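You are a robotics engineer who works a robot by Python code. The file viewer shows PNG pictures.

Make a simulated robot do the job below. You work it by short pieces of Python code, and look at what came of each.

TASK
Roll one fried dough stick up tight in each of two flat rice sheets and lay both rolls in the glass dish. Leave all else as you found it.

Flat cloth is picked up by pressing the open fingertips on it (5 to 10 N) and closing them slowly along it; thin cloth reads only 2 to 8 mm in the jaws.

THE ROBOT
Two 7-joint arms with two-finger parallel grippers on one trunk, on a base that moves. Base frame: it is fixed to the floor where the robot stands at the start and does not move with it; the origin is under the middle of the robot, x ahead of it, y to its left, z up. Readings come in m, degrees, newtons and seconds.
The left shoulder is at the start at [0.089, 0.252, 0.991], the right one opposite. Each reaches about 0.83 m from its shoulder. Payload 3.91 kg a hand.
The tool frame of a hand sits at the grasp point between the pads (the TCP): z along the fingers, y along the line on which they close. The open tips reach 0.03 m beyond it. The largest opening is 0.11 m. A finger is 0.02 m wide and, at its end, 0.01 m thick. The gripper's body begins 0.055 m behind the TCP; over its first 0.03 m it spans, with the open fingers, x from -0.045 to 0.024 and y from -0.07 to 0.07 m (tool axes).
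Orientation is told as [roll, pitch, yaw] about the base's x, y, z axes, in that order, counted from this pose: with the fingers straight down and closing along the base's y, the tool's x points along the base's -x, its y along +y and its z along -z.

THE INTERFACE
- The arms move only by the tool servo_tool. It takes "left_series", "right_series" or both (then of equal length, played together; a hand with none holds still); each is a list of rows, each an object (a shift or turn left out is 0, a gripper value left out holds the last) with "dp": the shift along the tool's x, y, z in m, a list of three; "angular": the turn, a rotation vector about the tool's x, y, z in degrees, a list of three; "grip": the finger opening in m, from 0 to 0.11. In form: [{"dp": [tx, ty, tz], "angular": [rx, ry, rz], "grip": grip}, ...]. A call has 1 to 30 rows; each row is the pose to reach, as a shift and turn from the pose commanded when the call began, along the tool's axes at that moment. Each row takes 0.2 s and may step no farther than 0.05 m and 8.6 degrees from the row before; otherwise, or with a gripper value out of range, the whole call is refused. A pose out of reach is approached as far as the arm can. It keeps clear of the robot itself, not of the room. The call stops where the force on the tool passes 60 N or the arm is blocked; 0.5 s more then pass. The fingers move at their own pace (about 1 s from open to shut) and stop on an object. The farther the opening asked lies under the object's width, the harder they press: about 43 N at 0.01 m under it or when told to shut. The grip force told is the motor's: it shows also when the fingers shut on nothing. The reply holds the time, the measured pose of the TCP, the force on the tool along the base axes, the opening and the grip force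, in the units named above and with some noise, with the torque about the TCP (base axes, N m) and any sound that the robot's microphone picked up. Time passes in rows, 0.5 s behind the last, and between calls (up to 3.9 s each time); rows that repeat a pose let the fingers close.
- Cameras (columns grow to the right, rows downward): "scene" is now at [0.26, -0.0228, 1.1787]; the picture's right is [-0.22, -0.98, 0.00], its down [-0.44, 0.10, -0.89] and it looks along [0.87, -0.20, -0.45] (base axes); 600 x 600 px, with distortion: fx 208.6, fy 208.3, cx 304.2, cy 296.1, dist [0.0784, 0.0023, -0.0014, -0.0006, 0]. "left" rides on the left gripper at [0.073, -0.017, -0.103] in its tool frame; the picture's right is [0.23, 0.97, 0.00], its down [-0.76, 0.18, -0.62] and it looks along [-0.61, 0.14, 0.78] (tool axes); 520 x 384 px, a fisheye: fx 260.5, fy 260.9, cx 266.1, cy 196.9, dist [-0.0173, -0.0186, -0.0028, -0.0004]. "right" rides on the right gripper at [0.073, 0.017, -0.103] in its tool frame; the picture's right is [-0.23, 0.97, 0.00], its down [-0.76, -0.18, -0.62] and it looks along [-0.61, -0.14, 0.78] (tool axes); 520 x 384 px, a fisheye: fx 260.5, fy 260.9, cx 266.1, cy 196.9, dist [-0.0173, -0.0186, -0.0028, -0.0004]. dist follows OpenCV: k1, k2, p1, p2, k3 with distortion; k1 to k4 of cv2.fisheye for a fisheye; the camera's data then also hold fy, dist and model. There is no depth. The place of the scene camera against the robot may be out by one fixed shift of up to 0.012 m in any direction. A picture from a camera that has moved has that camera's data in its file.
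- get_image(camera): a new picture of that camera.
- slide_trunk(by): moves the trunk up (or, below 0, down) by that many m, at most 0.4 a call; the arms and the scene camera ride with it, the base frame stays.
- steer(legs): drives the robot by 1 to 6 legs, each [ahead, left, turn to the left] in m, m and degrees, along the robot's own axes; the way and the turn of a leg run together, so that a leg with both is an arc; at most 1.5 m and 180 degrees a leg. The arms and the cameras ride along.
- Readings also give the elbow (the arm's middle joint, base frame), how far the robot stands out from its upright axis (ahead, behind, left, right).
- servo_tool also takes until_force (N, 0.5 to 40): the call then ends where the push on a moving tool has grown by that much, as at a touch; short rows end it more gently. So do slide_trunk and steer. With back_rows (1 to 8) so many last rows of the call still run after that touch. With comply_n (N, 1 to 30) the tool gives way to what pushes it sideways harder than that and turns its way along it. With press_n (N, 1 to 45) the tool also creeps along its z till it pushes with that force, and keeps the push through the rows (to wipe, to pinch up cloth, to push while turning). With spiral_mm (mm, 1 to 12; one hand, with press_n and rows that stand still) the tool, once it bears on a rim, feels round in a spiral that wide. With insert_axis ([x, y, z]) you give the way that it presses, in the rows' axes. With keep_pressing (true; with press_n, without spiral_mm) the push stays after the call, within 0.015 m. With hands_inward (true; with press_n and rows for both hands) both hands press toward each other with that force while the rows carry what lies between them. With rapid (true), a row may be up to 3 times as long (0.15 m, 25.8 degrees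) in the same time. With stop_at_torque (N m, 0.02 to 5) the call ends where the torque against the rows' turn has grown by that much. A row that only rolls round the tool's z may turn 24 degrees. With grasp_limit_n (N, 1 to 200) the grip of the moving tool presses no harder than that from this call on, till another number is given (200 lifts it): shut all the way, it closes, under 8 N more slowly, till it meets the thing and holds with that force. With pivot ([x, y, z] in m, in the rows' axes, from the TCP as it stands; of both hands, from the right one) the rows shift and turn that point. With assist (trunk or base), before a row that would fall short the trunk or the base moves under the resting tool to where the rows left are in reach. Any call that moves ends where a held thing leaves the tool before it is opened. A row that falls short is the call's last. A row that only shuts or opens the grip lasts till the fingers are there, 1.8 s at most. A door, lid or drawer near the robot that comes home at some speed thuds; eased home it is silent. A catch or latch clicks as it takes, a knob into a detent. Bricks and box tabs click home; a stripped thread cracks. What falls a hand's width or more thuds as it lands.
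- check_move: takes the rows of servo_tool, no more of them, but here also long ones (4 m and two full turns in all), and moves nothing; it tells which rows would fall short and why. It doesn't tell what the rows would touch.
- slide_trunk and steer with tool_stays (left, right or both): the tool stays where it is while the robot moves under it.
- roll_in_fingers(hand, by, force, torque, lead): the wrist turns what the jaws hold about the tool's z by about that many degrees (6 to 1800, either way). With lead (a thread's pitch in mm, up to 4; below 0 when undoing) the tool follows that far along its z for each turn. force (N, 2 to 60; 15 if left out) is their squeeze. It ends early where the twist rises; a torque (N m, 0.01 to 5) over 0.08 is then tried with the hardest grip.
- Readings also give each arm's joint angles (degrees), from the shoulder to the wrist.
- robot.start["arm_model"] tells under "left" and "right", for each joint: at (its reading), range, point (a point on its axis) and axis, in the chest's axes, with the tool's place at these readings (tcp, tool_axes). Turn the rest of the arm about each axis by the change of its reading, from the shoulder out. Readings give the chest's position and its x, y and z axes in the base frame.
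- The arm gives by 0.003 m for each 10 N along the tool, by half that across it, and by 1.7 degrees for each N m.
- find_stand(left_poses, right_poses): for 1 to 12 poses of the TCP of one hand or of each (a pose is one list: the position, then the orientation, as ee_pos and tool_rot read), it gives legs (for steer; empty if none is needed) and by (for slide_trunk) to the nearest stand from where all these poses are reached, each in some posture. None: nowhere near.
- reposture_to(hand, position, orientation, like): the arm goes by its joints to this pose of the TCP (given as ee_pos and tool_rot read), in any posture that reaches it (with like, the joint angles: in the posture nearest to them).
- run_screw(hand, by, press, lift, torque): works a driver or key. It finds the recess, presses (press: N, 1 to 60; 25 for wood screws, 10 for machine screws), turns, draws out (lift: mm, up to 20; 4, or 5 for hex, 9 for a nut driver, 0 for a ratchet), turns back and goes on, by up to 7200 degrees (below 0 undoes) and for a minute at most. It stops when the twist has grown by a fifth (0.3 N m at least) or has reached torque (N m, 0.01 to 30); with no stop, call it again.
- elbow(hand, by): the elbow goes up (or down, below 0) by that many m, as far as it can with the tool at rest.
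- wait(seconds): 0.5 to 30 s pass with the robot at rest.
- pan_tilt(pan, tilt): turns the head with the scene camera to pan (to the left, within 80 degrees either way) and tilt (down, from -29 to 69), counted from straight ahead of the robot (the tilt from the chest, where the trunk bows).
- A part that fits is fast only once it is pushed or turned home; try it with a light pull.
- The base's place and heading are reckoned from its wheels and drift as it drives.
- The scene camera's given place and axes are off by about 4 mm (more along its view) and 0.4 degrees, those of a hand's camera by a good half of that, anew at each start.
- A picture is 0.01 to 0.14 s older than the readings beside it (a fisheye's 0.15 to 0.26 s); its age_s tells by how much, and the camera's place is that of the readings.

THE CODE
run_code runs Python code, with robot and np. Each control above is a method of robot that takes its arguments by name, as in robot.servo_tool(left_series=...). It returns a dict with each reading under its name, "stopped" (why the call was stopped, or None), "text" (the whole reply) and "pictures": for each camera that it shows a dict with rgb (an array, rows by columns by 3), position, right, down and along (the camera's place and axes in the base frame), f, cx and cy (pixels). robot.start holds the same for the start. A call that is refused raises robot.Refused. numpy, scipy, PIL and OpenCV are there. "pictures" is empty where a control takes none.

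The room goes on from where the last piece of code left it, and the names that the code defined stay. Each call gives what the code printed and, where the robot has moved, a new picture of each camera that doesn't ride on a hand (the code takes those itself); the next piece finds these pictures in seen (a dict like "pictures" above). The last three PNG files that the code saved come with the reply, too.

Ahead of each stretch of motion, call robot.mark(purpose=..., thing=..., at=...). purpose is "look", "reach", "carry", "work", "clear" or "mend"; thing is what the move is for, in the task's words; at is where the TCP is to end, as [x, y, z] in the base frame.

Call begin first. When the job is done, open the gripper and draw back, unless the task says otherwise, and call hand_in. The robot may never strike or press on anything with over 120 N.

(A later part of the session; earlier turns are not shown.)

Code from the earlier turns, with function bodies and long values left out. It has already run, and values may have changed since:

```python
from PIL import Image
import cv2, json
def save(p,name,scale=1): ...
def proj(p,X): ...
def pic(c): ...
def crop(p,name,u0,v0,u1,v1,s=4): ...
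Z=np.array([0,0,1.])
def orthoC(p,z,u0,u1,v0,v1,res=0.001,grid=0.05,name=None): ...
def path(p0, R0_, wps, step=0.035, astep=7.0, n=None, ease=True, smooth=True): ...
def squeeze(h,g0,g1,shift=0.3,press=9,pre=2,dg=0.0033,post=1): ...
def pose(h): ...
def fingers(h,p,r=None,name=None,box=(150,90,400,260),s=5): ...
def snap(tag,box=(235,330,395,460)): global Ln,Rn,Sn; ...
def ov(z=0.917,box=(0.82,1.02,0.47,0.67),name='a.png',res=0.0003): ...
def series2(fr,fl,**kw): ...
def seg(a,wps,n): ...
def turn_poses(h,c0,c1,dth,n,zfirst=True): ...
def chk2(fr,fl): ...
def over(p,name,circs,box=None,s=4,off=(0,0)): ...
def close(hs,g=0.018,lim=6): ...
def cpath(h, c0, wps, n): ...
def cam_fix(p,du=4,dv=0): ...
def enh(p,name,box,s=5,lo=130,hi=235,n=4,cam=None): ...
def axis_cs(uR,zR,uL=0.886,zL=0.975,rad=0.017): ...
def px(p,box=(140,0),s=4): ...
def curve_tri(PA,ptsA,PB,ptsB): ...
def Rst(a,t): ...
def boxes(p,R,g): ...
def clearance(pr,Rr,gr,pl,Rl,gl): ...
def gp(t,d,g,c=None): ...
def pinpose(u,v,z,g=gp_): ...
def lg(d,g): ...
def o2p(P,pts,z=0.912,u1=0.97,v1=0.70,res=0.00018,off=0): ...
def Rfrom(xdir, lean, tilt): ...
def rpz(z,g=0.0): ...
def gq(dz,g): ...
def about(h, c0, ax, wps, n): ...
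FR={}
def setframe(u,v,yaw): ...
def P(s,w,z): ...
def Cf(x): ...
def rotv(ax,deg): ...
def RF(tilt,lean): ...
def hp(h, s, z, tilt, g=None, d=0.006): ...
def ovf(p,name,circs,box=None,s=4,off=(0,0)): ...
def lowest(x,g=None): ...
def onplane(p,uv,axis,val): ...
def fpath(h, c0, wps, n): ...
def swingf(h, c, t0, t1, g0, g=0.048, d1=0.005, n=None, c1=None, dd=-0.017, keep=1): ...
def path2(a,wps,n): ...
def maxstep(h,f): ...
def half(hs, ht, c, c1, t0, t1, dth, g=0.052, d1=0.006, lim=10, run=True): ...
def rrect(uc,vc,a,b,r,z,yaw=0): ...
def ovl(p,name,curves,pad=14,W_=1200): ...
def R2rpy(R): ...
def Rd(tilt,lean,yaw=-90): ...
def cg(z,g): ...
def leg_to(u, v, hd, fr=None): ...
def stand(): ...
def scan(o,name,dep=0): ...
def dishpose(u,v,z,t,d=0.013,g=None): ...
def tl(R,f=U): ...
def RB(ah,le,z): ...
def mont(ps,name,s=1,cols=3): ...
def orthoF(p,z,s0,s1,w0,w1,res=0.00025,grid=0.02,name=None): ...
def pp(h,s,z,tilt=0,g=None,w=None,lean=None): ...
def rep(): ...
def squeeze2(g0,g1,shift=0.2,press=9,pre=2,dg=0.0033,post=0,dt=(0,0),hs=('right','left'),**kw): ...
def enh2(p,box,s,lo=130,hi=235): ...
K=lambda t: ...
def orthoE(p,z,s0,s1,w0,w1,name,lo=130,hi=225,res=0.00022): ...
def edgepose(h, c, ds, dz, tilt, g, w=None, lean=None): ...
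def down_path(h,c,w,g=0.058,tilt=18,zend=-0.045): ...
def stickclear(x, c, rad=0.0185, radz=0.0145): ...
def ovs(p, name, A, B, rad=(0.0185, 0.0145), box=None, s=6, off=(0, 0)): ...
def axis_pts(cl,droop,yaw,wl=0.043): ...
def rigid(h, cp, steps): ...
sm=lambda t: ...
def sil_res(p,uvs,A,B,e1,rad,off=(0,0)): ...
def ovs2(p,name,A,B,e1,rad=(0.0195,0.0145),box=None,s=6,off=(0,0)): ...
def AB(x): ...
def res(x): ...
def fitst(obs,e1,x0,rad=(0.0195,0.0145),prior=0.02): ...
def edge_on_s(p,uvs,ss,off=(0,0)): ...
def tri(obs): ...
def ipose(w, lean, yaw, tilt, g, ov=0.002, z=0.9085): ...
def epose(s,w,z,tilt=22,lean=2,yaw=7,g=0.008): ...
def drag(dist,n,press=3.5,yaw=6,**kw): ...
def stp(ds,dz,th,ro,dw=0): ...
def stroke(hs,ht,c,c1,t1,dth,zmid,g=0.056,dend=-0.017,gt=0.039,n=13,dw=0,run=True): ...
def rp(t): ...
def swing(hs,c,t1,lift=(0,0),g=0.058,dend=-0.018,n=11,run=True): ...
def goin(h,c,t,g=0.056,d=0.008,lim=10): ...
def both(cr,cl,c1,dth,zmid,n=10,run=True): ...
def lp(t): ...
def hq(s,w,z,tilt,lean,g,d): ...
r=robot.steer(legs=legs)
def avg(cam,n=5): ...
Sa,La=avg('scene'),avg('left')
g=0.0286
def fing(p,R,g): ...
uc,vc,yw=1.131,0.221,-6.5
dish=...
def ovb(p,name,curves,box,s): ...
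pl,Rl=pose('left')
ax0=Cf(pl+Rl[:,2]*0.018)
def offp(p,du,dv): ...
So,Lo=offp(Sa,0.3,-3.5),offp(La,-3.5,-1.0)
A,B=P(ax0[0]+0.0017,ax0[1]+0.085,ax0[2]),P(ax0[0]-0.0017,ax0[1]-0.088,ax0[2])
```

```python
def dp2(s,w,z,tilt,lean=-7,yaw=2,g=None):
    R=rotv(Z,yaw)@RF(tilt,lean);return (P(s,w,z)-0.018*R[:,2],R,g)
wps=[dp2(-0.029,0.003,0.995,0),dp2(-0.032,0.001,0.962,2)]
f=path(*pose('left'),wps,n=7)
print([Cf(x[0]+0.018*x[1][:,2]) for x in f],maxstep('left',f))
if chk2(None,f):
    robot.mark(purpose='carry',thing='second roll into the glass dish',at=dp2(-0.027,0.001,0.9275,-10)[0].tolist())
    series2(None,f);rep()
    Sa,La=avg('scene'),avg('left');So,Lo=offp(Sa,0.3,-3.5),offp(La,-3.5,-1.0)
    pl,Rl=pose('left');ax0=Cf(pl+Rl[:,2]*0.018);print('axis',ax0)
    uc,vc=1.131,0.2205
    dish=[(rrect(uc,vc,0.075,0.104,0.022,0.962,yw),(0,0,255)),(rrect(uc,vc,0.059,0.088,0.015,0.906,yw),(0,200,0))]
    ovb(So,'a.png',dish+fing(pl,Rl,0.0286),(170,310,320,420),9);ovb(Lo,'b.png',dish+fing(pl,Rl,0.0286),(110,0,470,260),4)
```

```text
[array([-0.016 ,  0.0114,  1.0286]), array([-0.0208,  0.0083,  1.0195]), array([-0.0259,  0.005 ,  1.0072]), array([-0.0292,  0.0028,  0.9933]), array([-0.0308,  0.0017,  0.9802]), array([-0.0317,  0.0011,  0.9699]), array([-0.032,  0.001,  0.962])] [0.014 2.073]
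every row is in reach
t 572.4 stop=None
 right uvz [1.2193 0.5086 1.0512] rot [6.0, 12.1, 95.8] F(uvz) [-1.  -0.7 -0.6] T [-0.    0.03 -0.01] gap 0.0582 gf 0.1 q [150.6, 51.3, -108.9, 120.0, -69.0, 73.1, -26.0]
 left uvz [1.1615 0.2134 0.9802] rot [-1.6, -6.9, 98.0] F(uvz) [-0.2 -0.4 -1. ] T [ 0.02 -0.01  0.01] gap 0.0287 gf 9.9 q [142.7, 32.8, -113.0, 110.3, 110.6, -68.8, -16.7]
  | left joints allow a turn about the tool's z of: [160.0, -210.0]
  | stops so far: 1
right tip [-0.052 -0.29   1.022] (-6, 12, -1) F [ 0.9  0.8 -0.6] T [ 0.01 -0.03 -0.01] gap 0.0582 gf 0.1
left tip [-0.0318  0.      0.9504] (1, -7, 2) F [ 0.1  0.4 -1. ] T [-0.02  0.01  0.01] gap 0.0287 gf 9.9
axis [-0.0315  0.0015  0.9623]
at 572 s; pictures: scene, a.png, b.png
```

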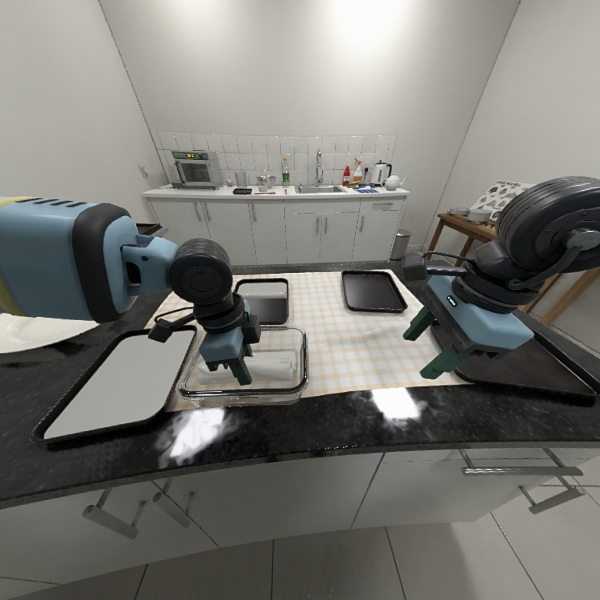

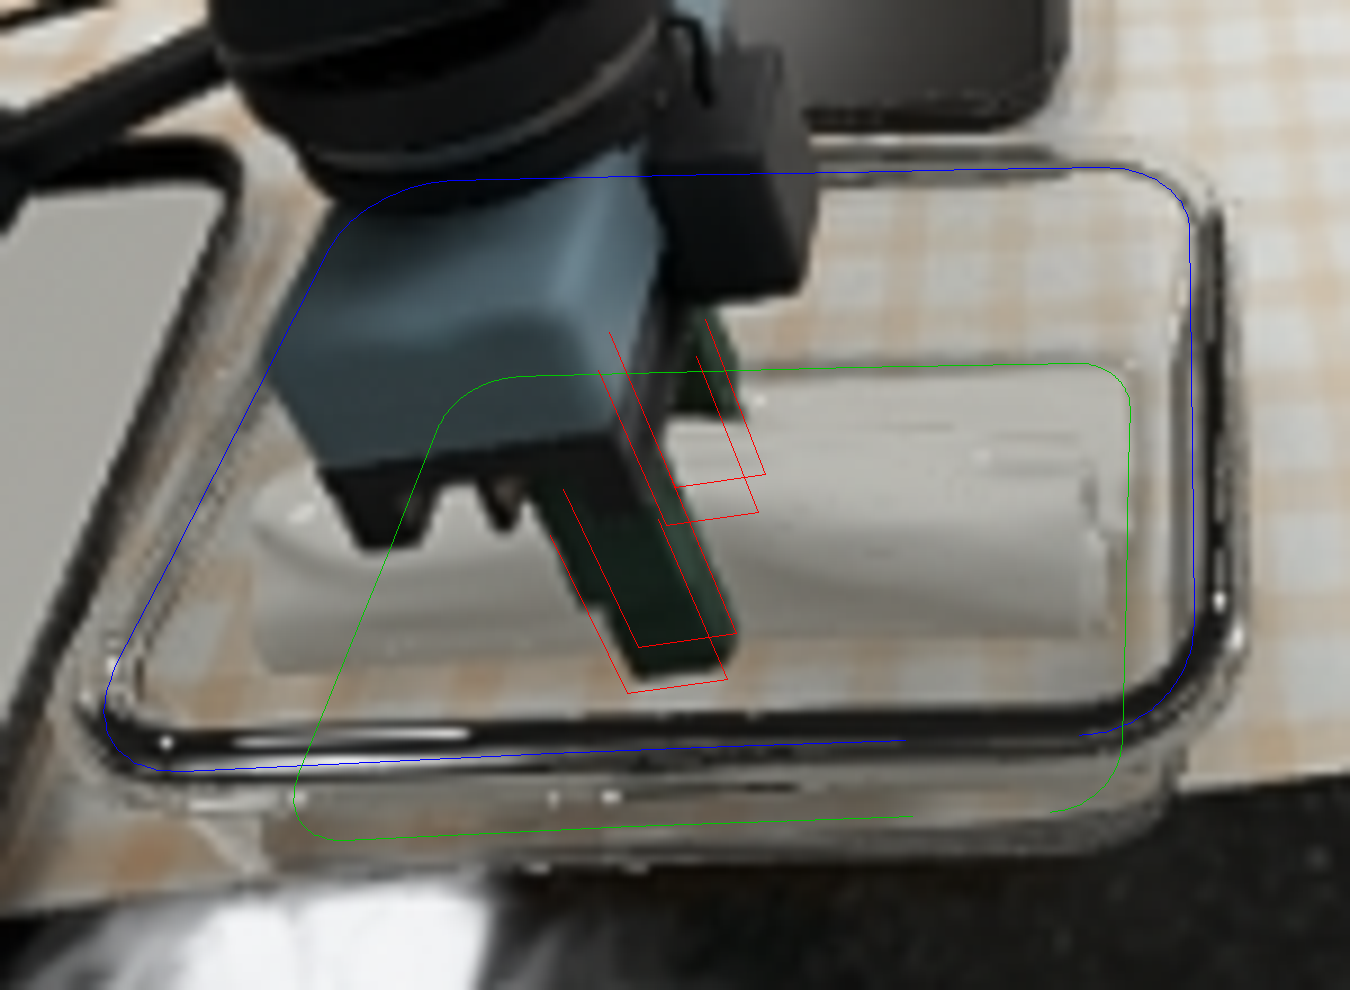

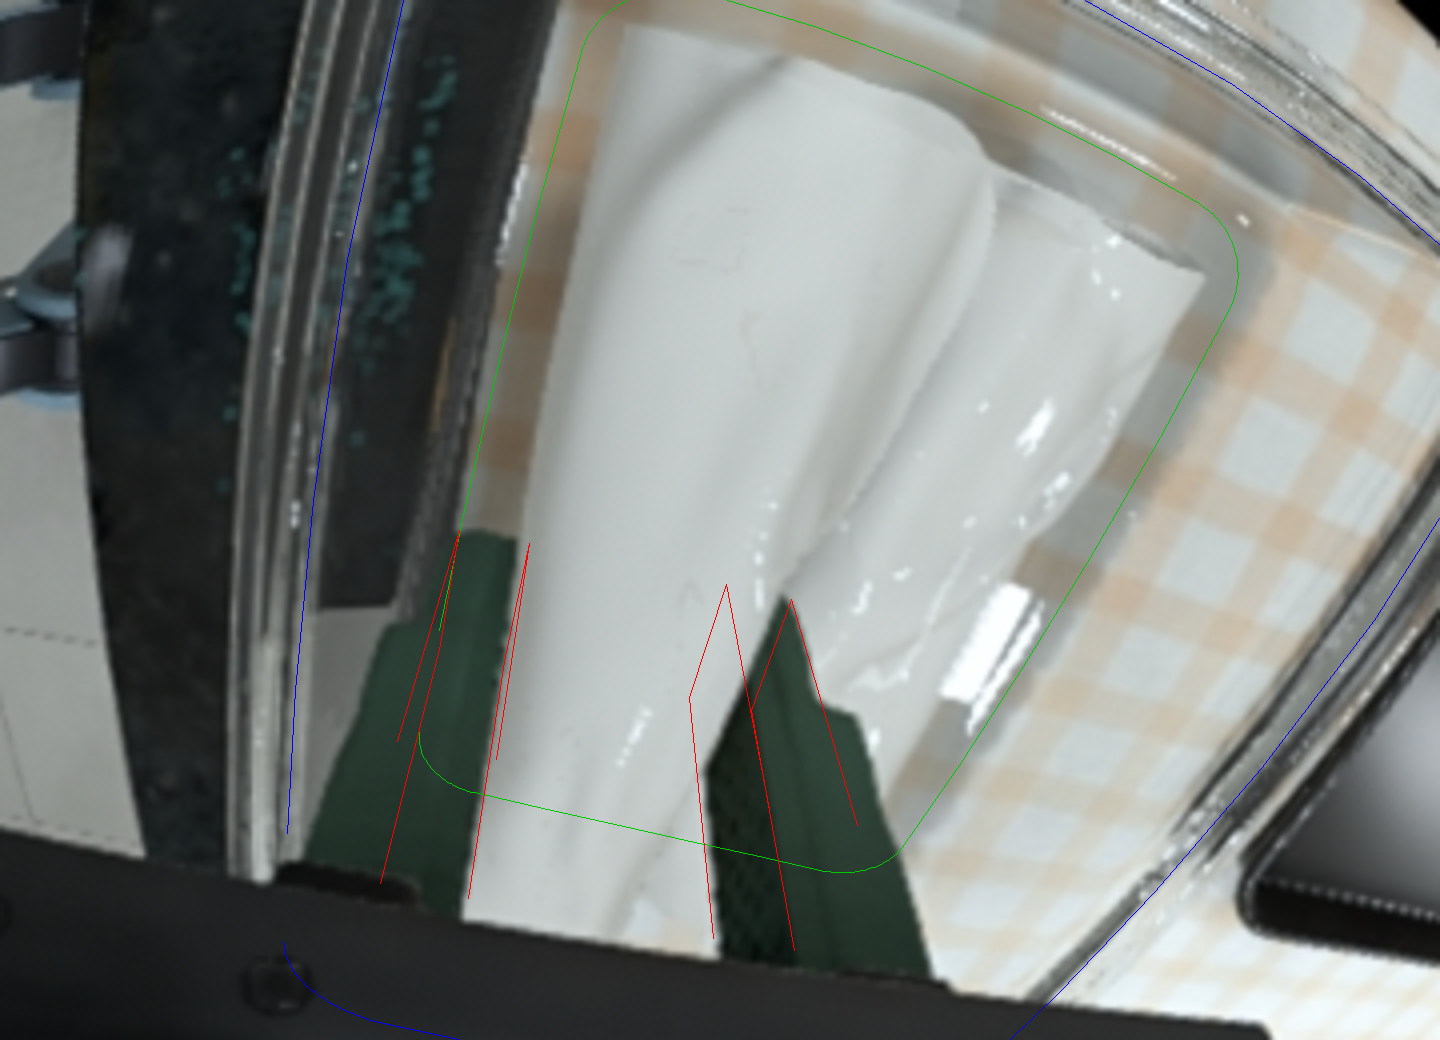

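```python
wps=[dp2(-0.033,0.001,0.946,2),dp2(-0.032,0.001,0.935,-1),dp2(-0.0285,0.001,0.9275,-9)]
f=path(*pose('left'),wps,n=8)
print([Cf(x[0]+0.018*x[1][:,2]) for x in f],maxstep('left',f),lowest(f[-1],0.04))
def look2(g):
    global Sa,La,So,Lo,pl,Rl,ax0
    Sa,La=avg('scene'),avg('left');So,Lo=offp(Sa,0.3,-3.5),offp(La,-3.5,-1.0)
    pl,Rl=pose('left');ax0=Cf(pl+Rl[:,2]*0.018);print('axis',ax0)
    ovb(So,'a.png',dish[:1],(170,310,320,420),9);ovb(Lo,'b.png',dish,(110,0,470,260),4)
if chk2(None,f):
    robot.mark(purpose='carry',thing='second roll into the glass dish',at=f[-1][0].tolist())
    series2(None,f,until_force=4.5);rep();look2(0.0286)
```

```text
[array([-0.0323,  0.0012,  0.9557]), array([-0.0329,  0.001 ,  0.9482]), array([-0.0325,  0.001 ,  0.9395]), array([-0.0317,  0.001 ,  0.9336]), array([-0.0308,  0.001 ,  0.9304]), array([-0.0299,  0.001 ,  0.9285]), array([-0.0291,  0.001 ,  0.9277]), array([-0.0285,  0.001 ,  0.9275])] [0.009 2.348] (0.9098, 0.9852)
every row is in reach
t 574.8 stop=stopped in row 8 (left hand): the force on the tool changed by as much as was asked; the commanded pose now lies on the row's line, as far along as the tool got
 right uvz [1.2195 0.5086 1.0513] rot [6.0, 12.1, 95.8] F(uvz) [-0.5 -0.3  0.2] T [ 0.03  0.   -0.01] gap 0.0582 gf 0.0 q [150.7, 51.3, -108.8, 119.9, -68.9, 73.2, -26.0]
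 left uvz [1.1628 0.2147 0.9484] rot [7.2, -7.3, 96.6] F(uvz) [0.7 0.5 0.4] T [-0.04 -0.01  0.  ] gap 0.0286 gf 9.6 q [142.6, 32.9, -116.9, 117.1, 96.9, -61.5, -7.8]
  | left joints allow a turn about the tool's z of: [160.0, -190.0]
  | stops so far: 1
  | stopped in row 8 (left hand): the force on the tool changed by as much as was asked; the commanded pose now lies on the row's line, as far along as the tool got
right tip [-0.0522 -0.29    1.0221] (-6, 12, -1) F [0.4 0.4 0.2] T [-0.03 -0.01 -0.01] gap 0.0582 gf 0.0
left tip [-0.0285 -0.0016  0.9189] (-7, -7, 2) F [-0.7 -0.5  0.4] T [0.04 0.02 0.  ] gap 0.0286 gf 9.6
axis [-3.000e-02 -1.000e-04  9.307e-01]
at 575 s; pictures: scene, a.png, b.png
```

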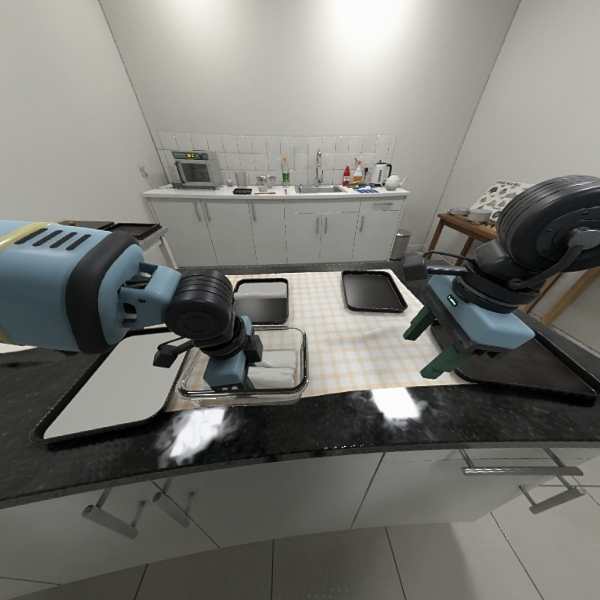

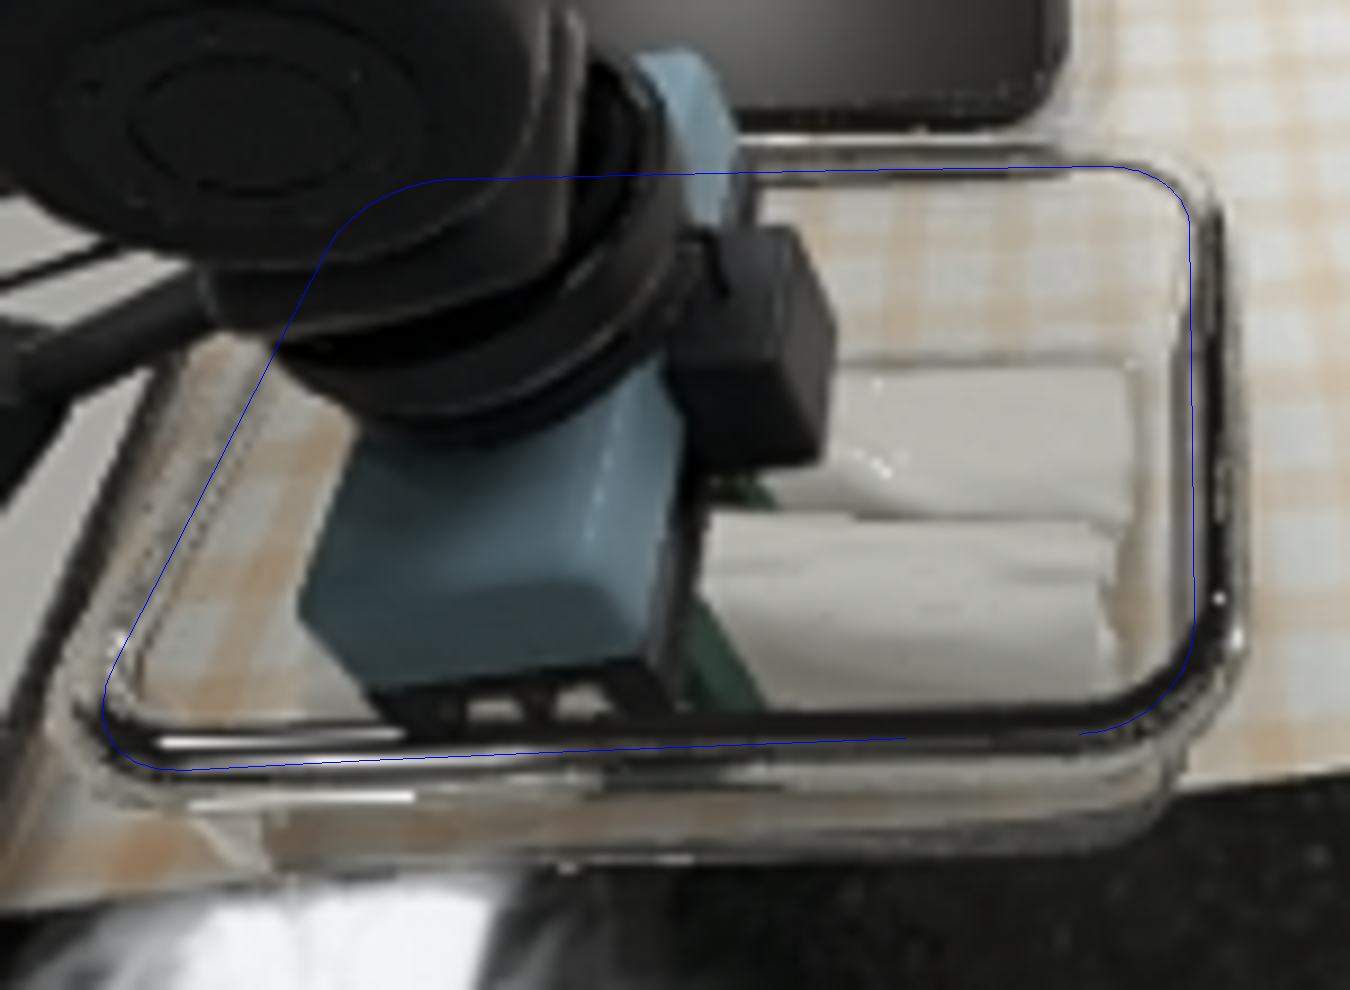

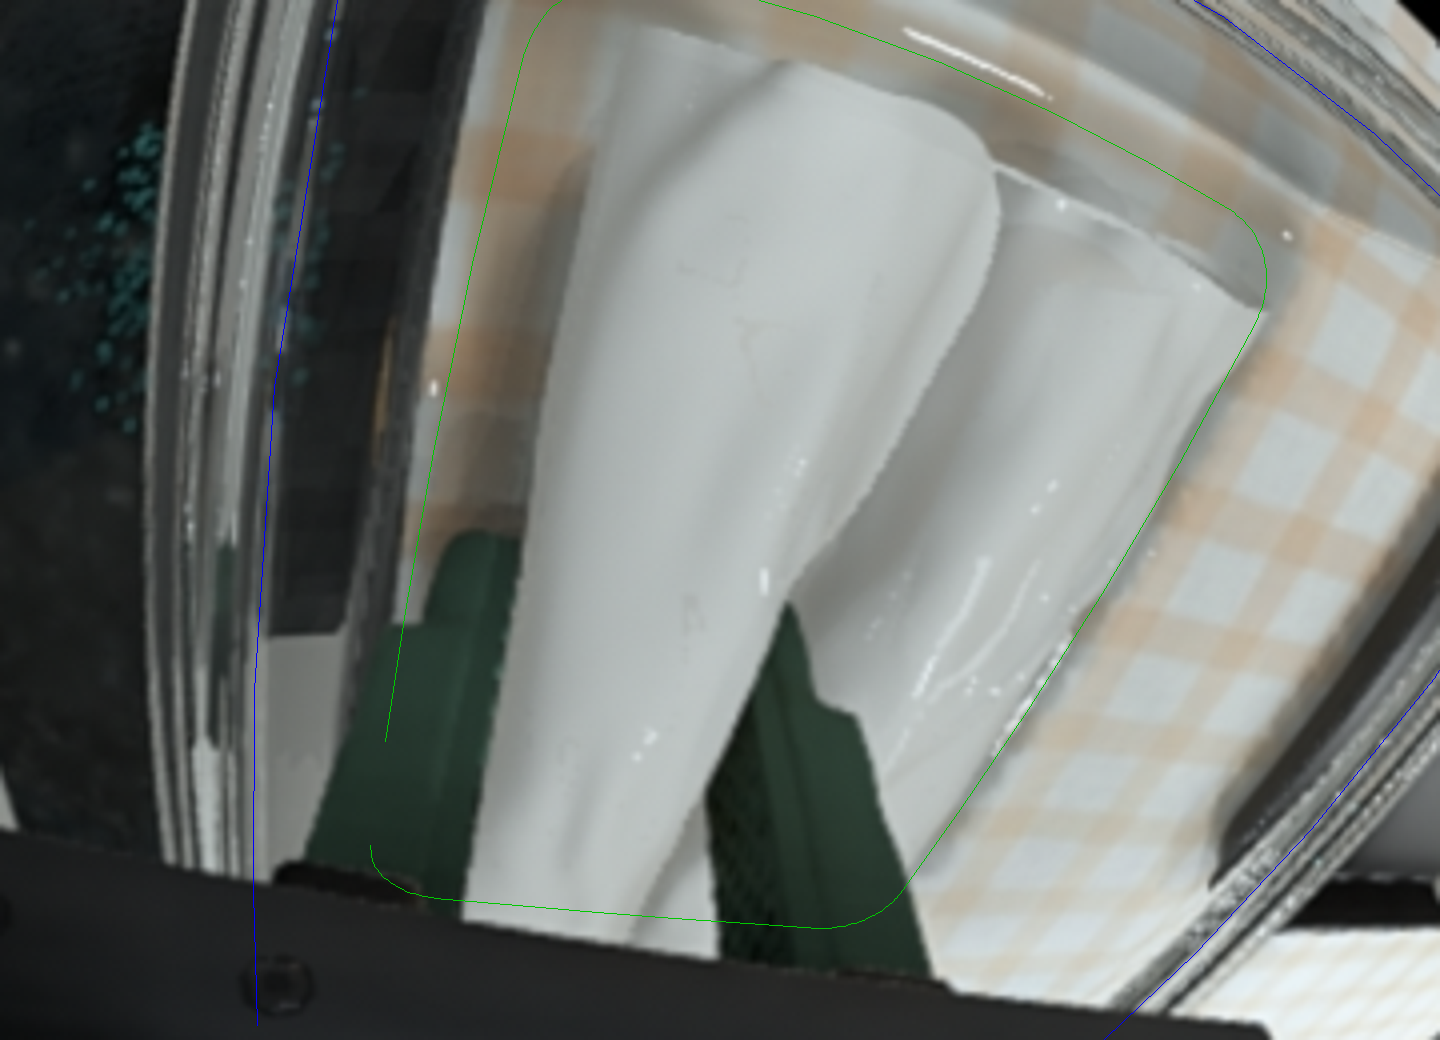

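```python
pl,Rl=pose('left');zt=Rl[:,2]
f=[(pl,Rl,0.040)]+[(pl-zt*d_+FR['f']*a_,Rl,g_) for d_,a_,g_ in [(0.003,0.0012,0.040),(0.009,0.0018,0.040),(0.017,0.002,0.040),(0.027,0.0025,0.040),(0.04,0.004,0.040),(0.056,0.007,0.040),(0.072,0.011,0.040),(0.083,0.014,0.040)]]
if chk2(None,f):
    robot.mark(purpose='clear',thing='second roll in the glass dish',at=f[-1][0].tolist())
    series2(None,f);rep();look2(0.04);enh(La,'c.png',(130,0,430,260),s=4,lo=110,hi=235)
```

```text
every row is in reach
t 577.3 stop=None
 right uvz [1.2193 0.5086 1.0513] rot [6.0, 12.1, 95.8] F(uvz) [ 0.8 -0.5  0.4] T [-0.01 -0.04  0.02] gap 0.0582 gf 0.1 q [150.8, 51.3, -108.8, 119.9, -68.8, 73.3, -26.0]
 left uvz [1.1601 0.2034 1.0298] rot [7.7, -7.2, 96.6] F(uvz) [-0.1 -0.3  0.4] T [ 0.05  0.02 -0.02] gap 0.0396 gf 0.1 q [150.0, 36.0, -111.2, 115.5, 107.0, -69.6, -13.5]
  | left joints allow a turn about the tool's z of: [160.0, -190.0]
  | stops so far: 1
right tip [-0.052  -0.29    1.0221] (-6, 12, -1) F [-0.9  0.4  0.4] T [0.   0.04 0.02] gap 0.0582 gf 0.1
left tip [-0.0268  0.01    1.0003] (-8, -7, 2) F [0.  0.3 0.4] T [-0.04 -0.03 -0.02] gap 0.0396 gf 0.1
axis [-0.0284  0.0115  1.0121]
at 577 s; pictures: scene, a.png, b.png, c.png
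```

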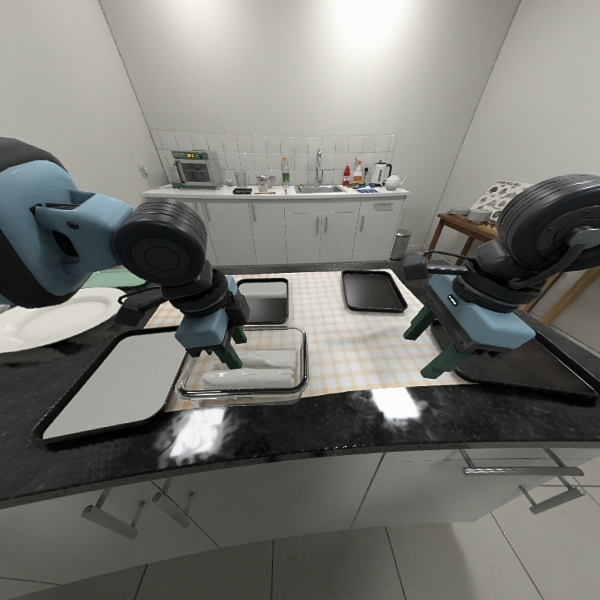

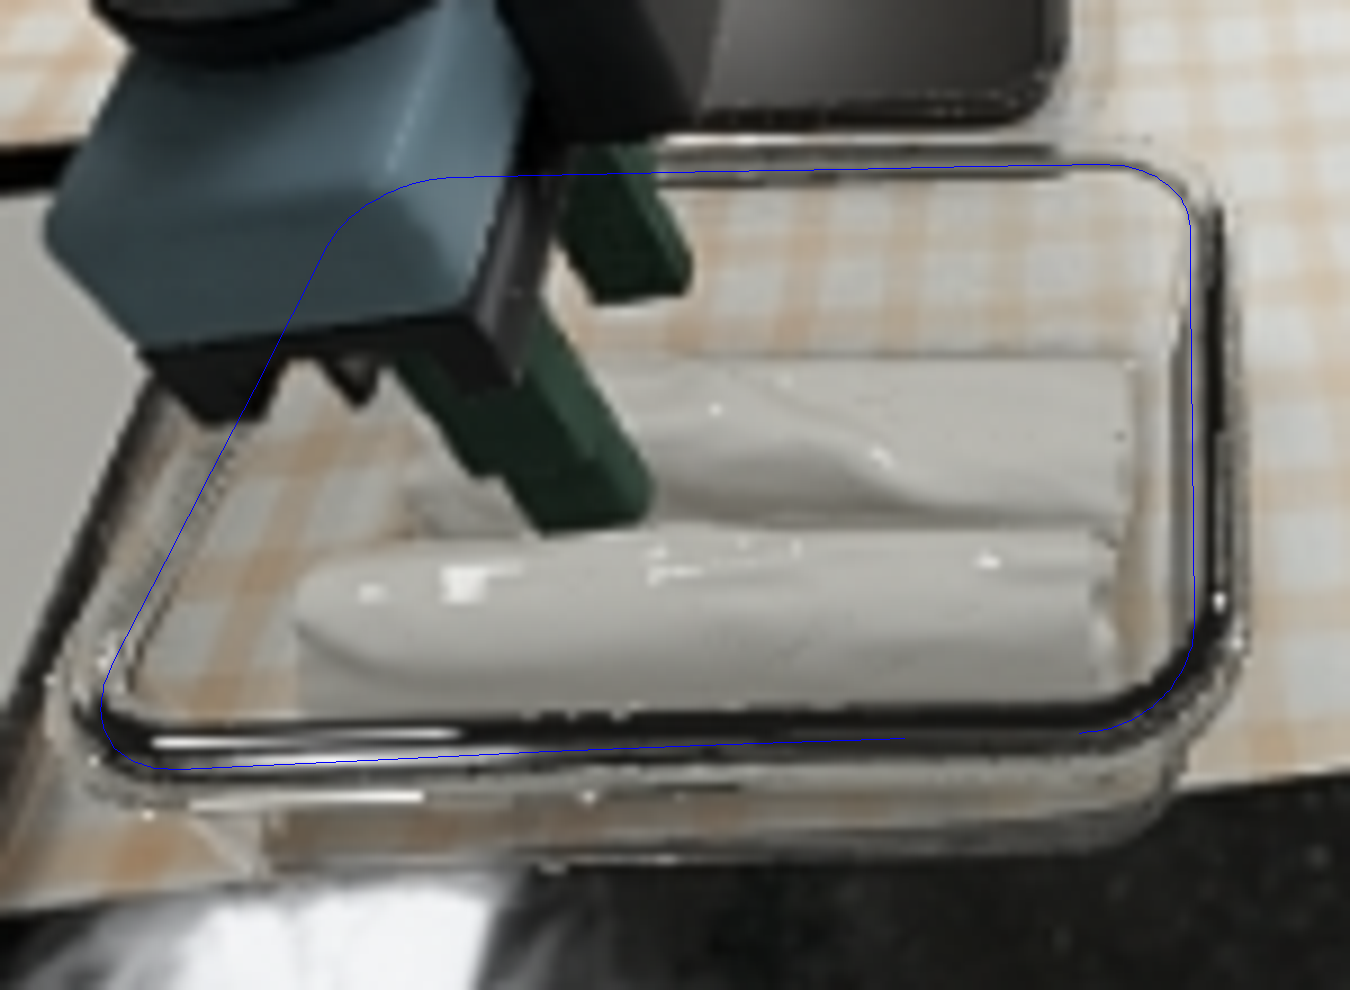

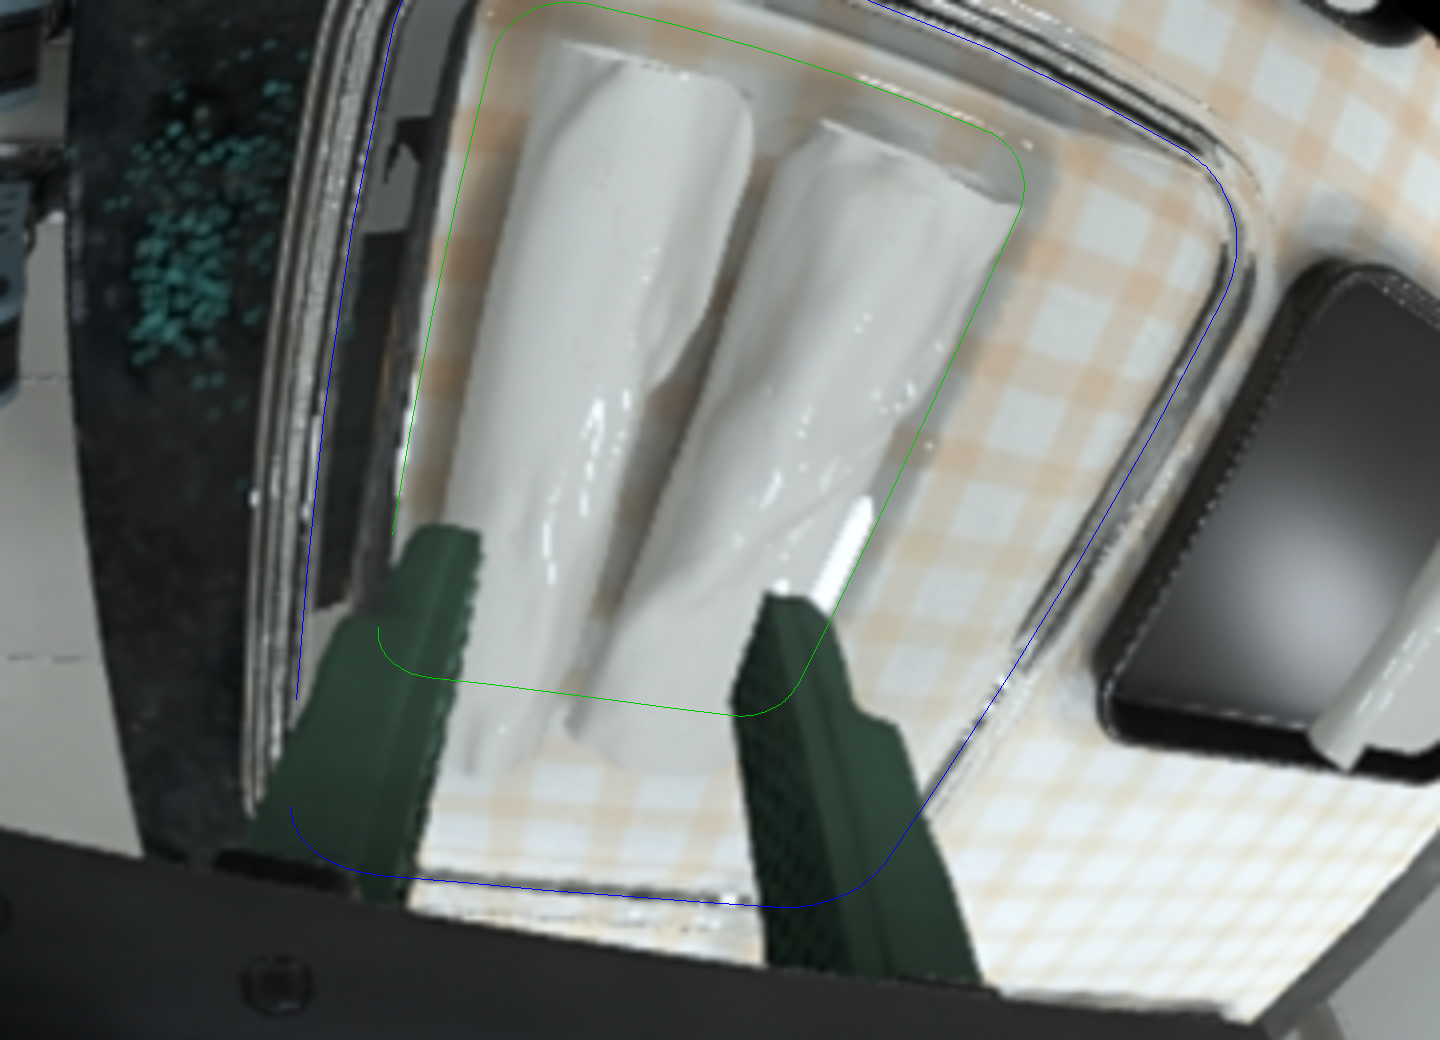

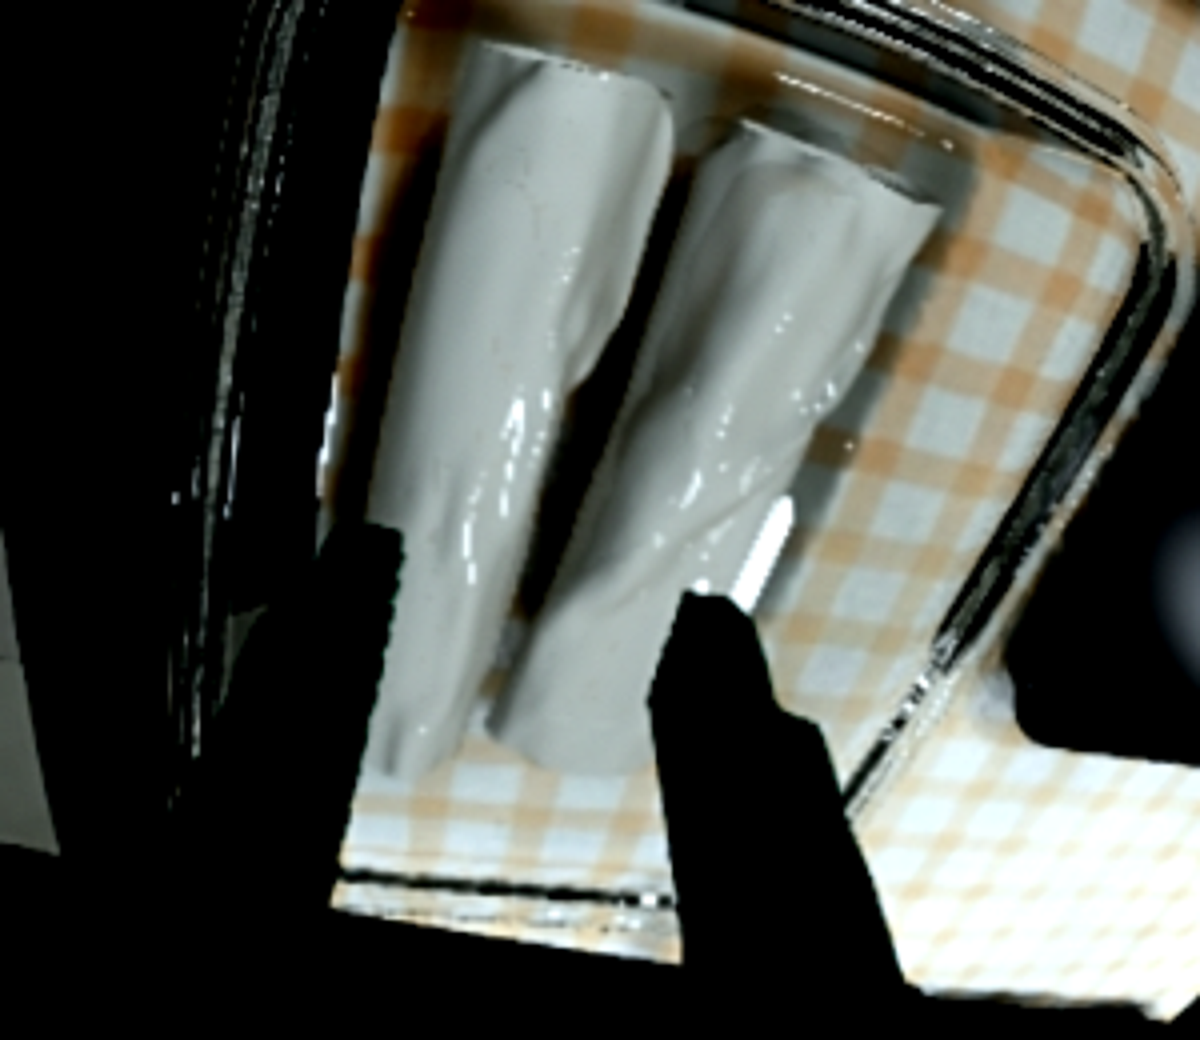

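```python
Sb,Lb=avg('scene',8),avg('left',8);So,Lo=offp(Sb,0.3,-3.5),offp(Lb,-3.5,-1.0)
print(np.abs(Lb['rgb'].astype(float)-La['rgb']).mean())
orthoE(Lo,0.928,-0.08,0.08,-0.12,0.12,'a.png',lo=100,hi=235,res=0.0002)
orthoE(So,0.928,-0.08,0.08,-0.12,0.12,'b.png',lo=100,hi=225,res=0.0002)
enh(Sb,'c.png',(175,325,315,415),s=9,lo=90,hi=225)
print(Cf(Lo['position']),Cf(So['position']))
```

```text
4.286661992521368
[-0.0637  0.097   1.1189] [-0.2743 -0.1036  1.3063]
at 577 s; pictures: a.png, b.png, c.png
```

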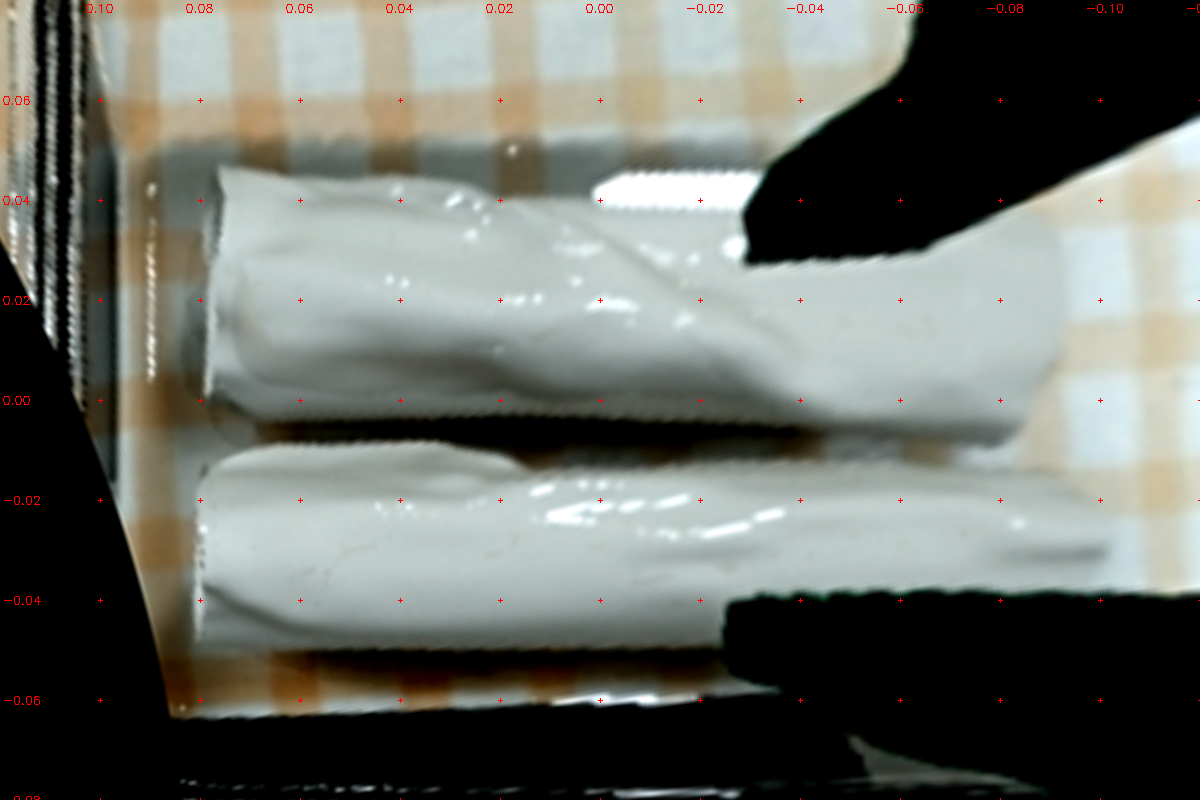

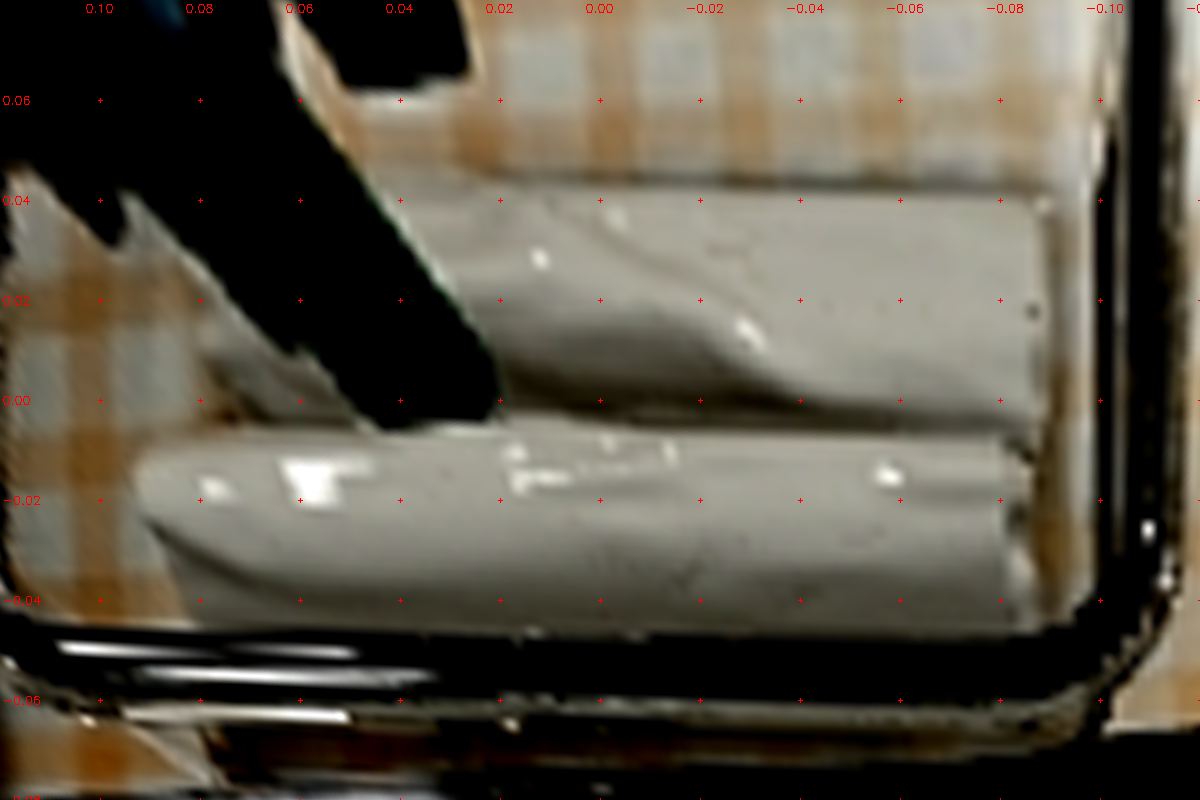

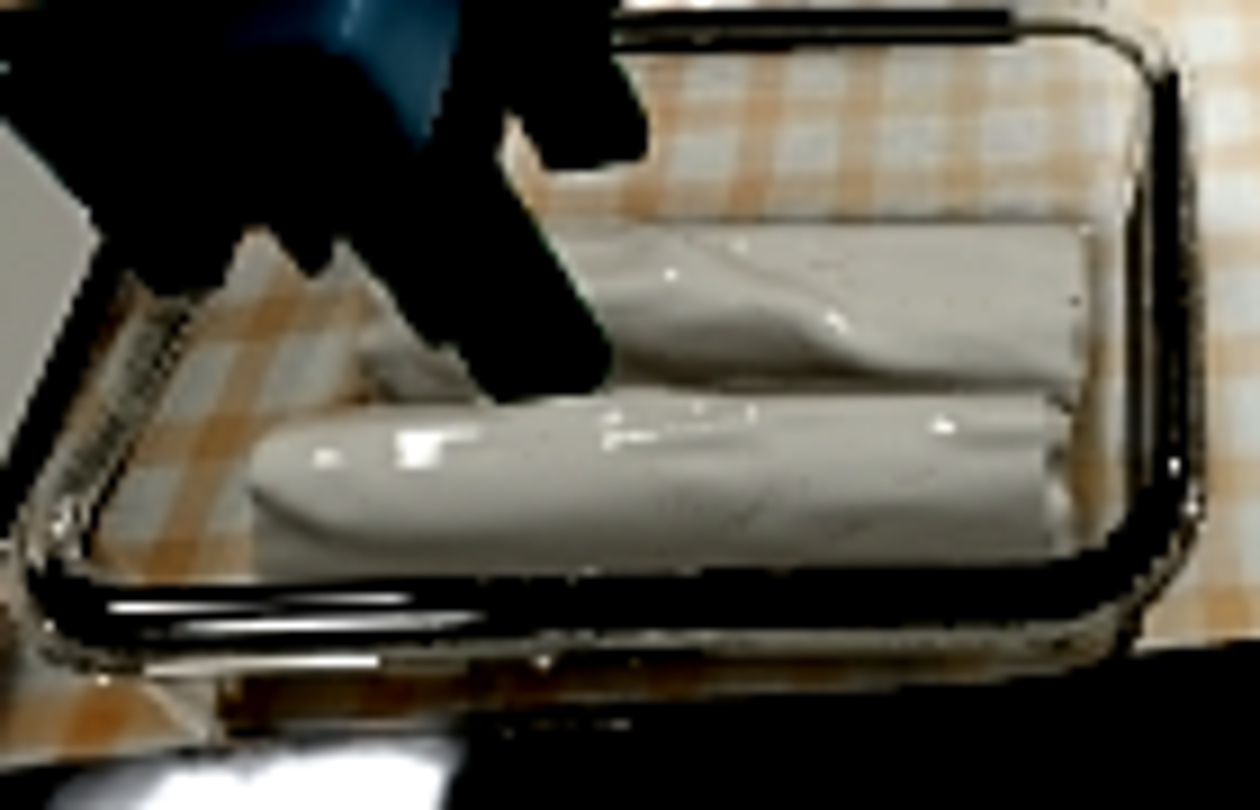

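```python
pl,Rl=pose('left')
tgt=P(-0.055,0.105,1.11);Rt=rotv(FR['a'],3)@Rl
f=path(pl,Rl,[(pl+Z*0.035+FR['a']*0.02-FR['f']*0.006,Rl,0.08),(tgt,Rt,0.08)],n=6)
print(maxstep('left',f))
if chk2(None,f):
    robot.mark(purpose='clear',thing='both rolls in the glass dish',at=tgt.tolist())
    series2(None,f);rep()
    Sc,Lc=avg('scene',8),avg('left',8);So,Lo=offp(Sc,0.3,-3.5),offp(Lc,-3.5,-1.0)
    crop(Sc,'a.png',165,315,325,420,8);save(Lc,'b.png',2);orthoE(Lo,0.928,-0.09,0.09,-0.13,0.13,'c.png',lo=80,hi=235,res=0.00025)
```

```text
[0.027 0.949]
every row is in reach
t 579.0 stop=None
 right uvz [1.2193 0.5086 1.0513] rot [6.0, 12.1, 95.8] F(uvz) [-0.  -0.2  0.2] T [-0.03  0.03  0.  ] gap 0.0582 gf 0.0 q [150.7, 51.3, -108.8, 119.9, -68.9, 73.2, -26.0]
 left uvz [1.1711 0.1112 1.1078] rot [4.5, -7.2, 96.8] F(uvz) [-0.3  0.2 -0.4] T [-0.   -0.02 -0.01] gap 0.0794 gf 0.2 q [152.7, 51.6, -100.9, 115.6, 115.2, -87.5, -24.1]
  | left joints allow a turn about the tool's z of: [150.0, -200.0]
  | stops so far: 1
right tip [-0.052  -0.29    1.0221] (-6, 12, -1) F [0.  0.2 0.2] T [ 0.03 -0.02  0.  ] gap 0.0582 gf 0.0
left tip [-0.0497  0.1003  1.0781] (-5, -7, 2) F [ 0.3 -0.1 -0.4] T [ 0.    0.02 -0.01] gap 0.0794 gf 0.2
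at 579 s; pictures: scene, a.png, b.png, c.png
```

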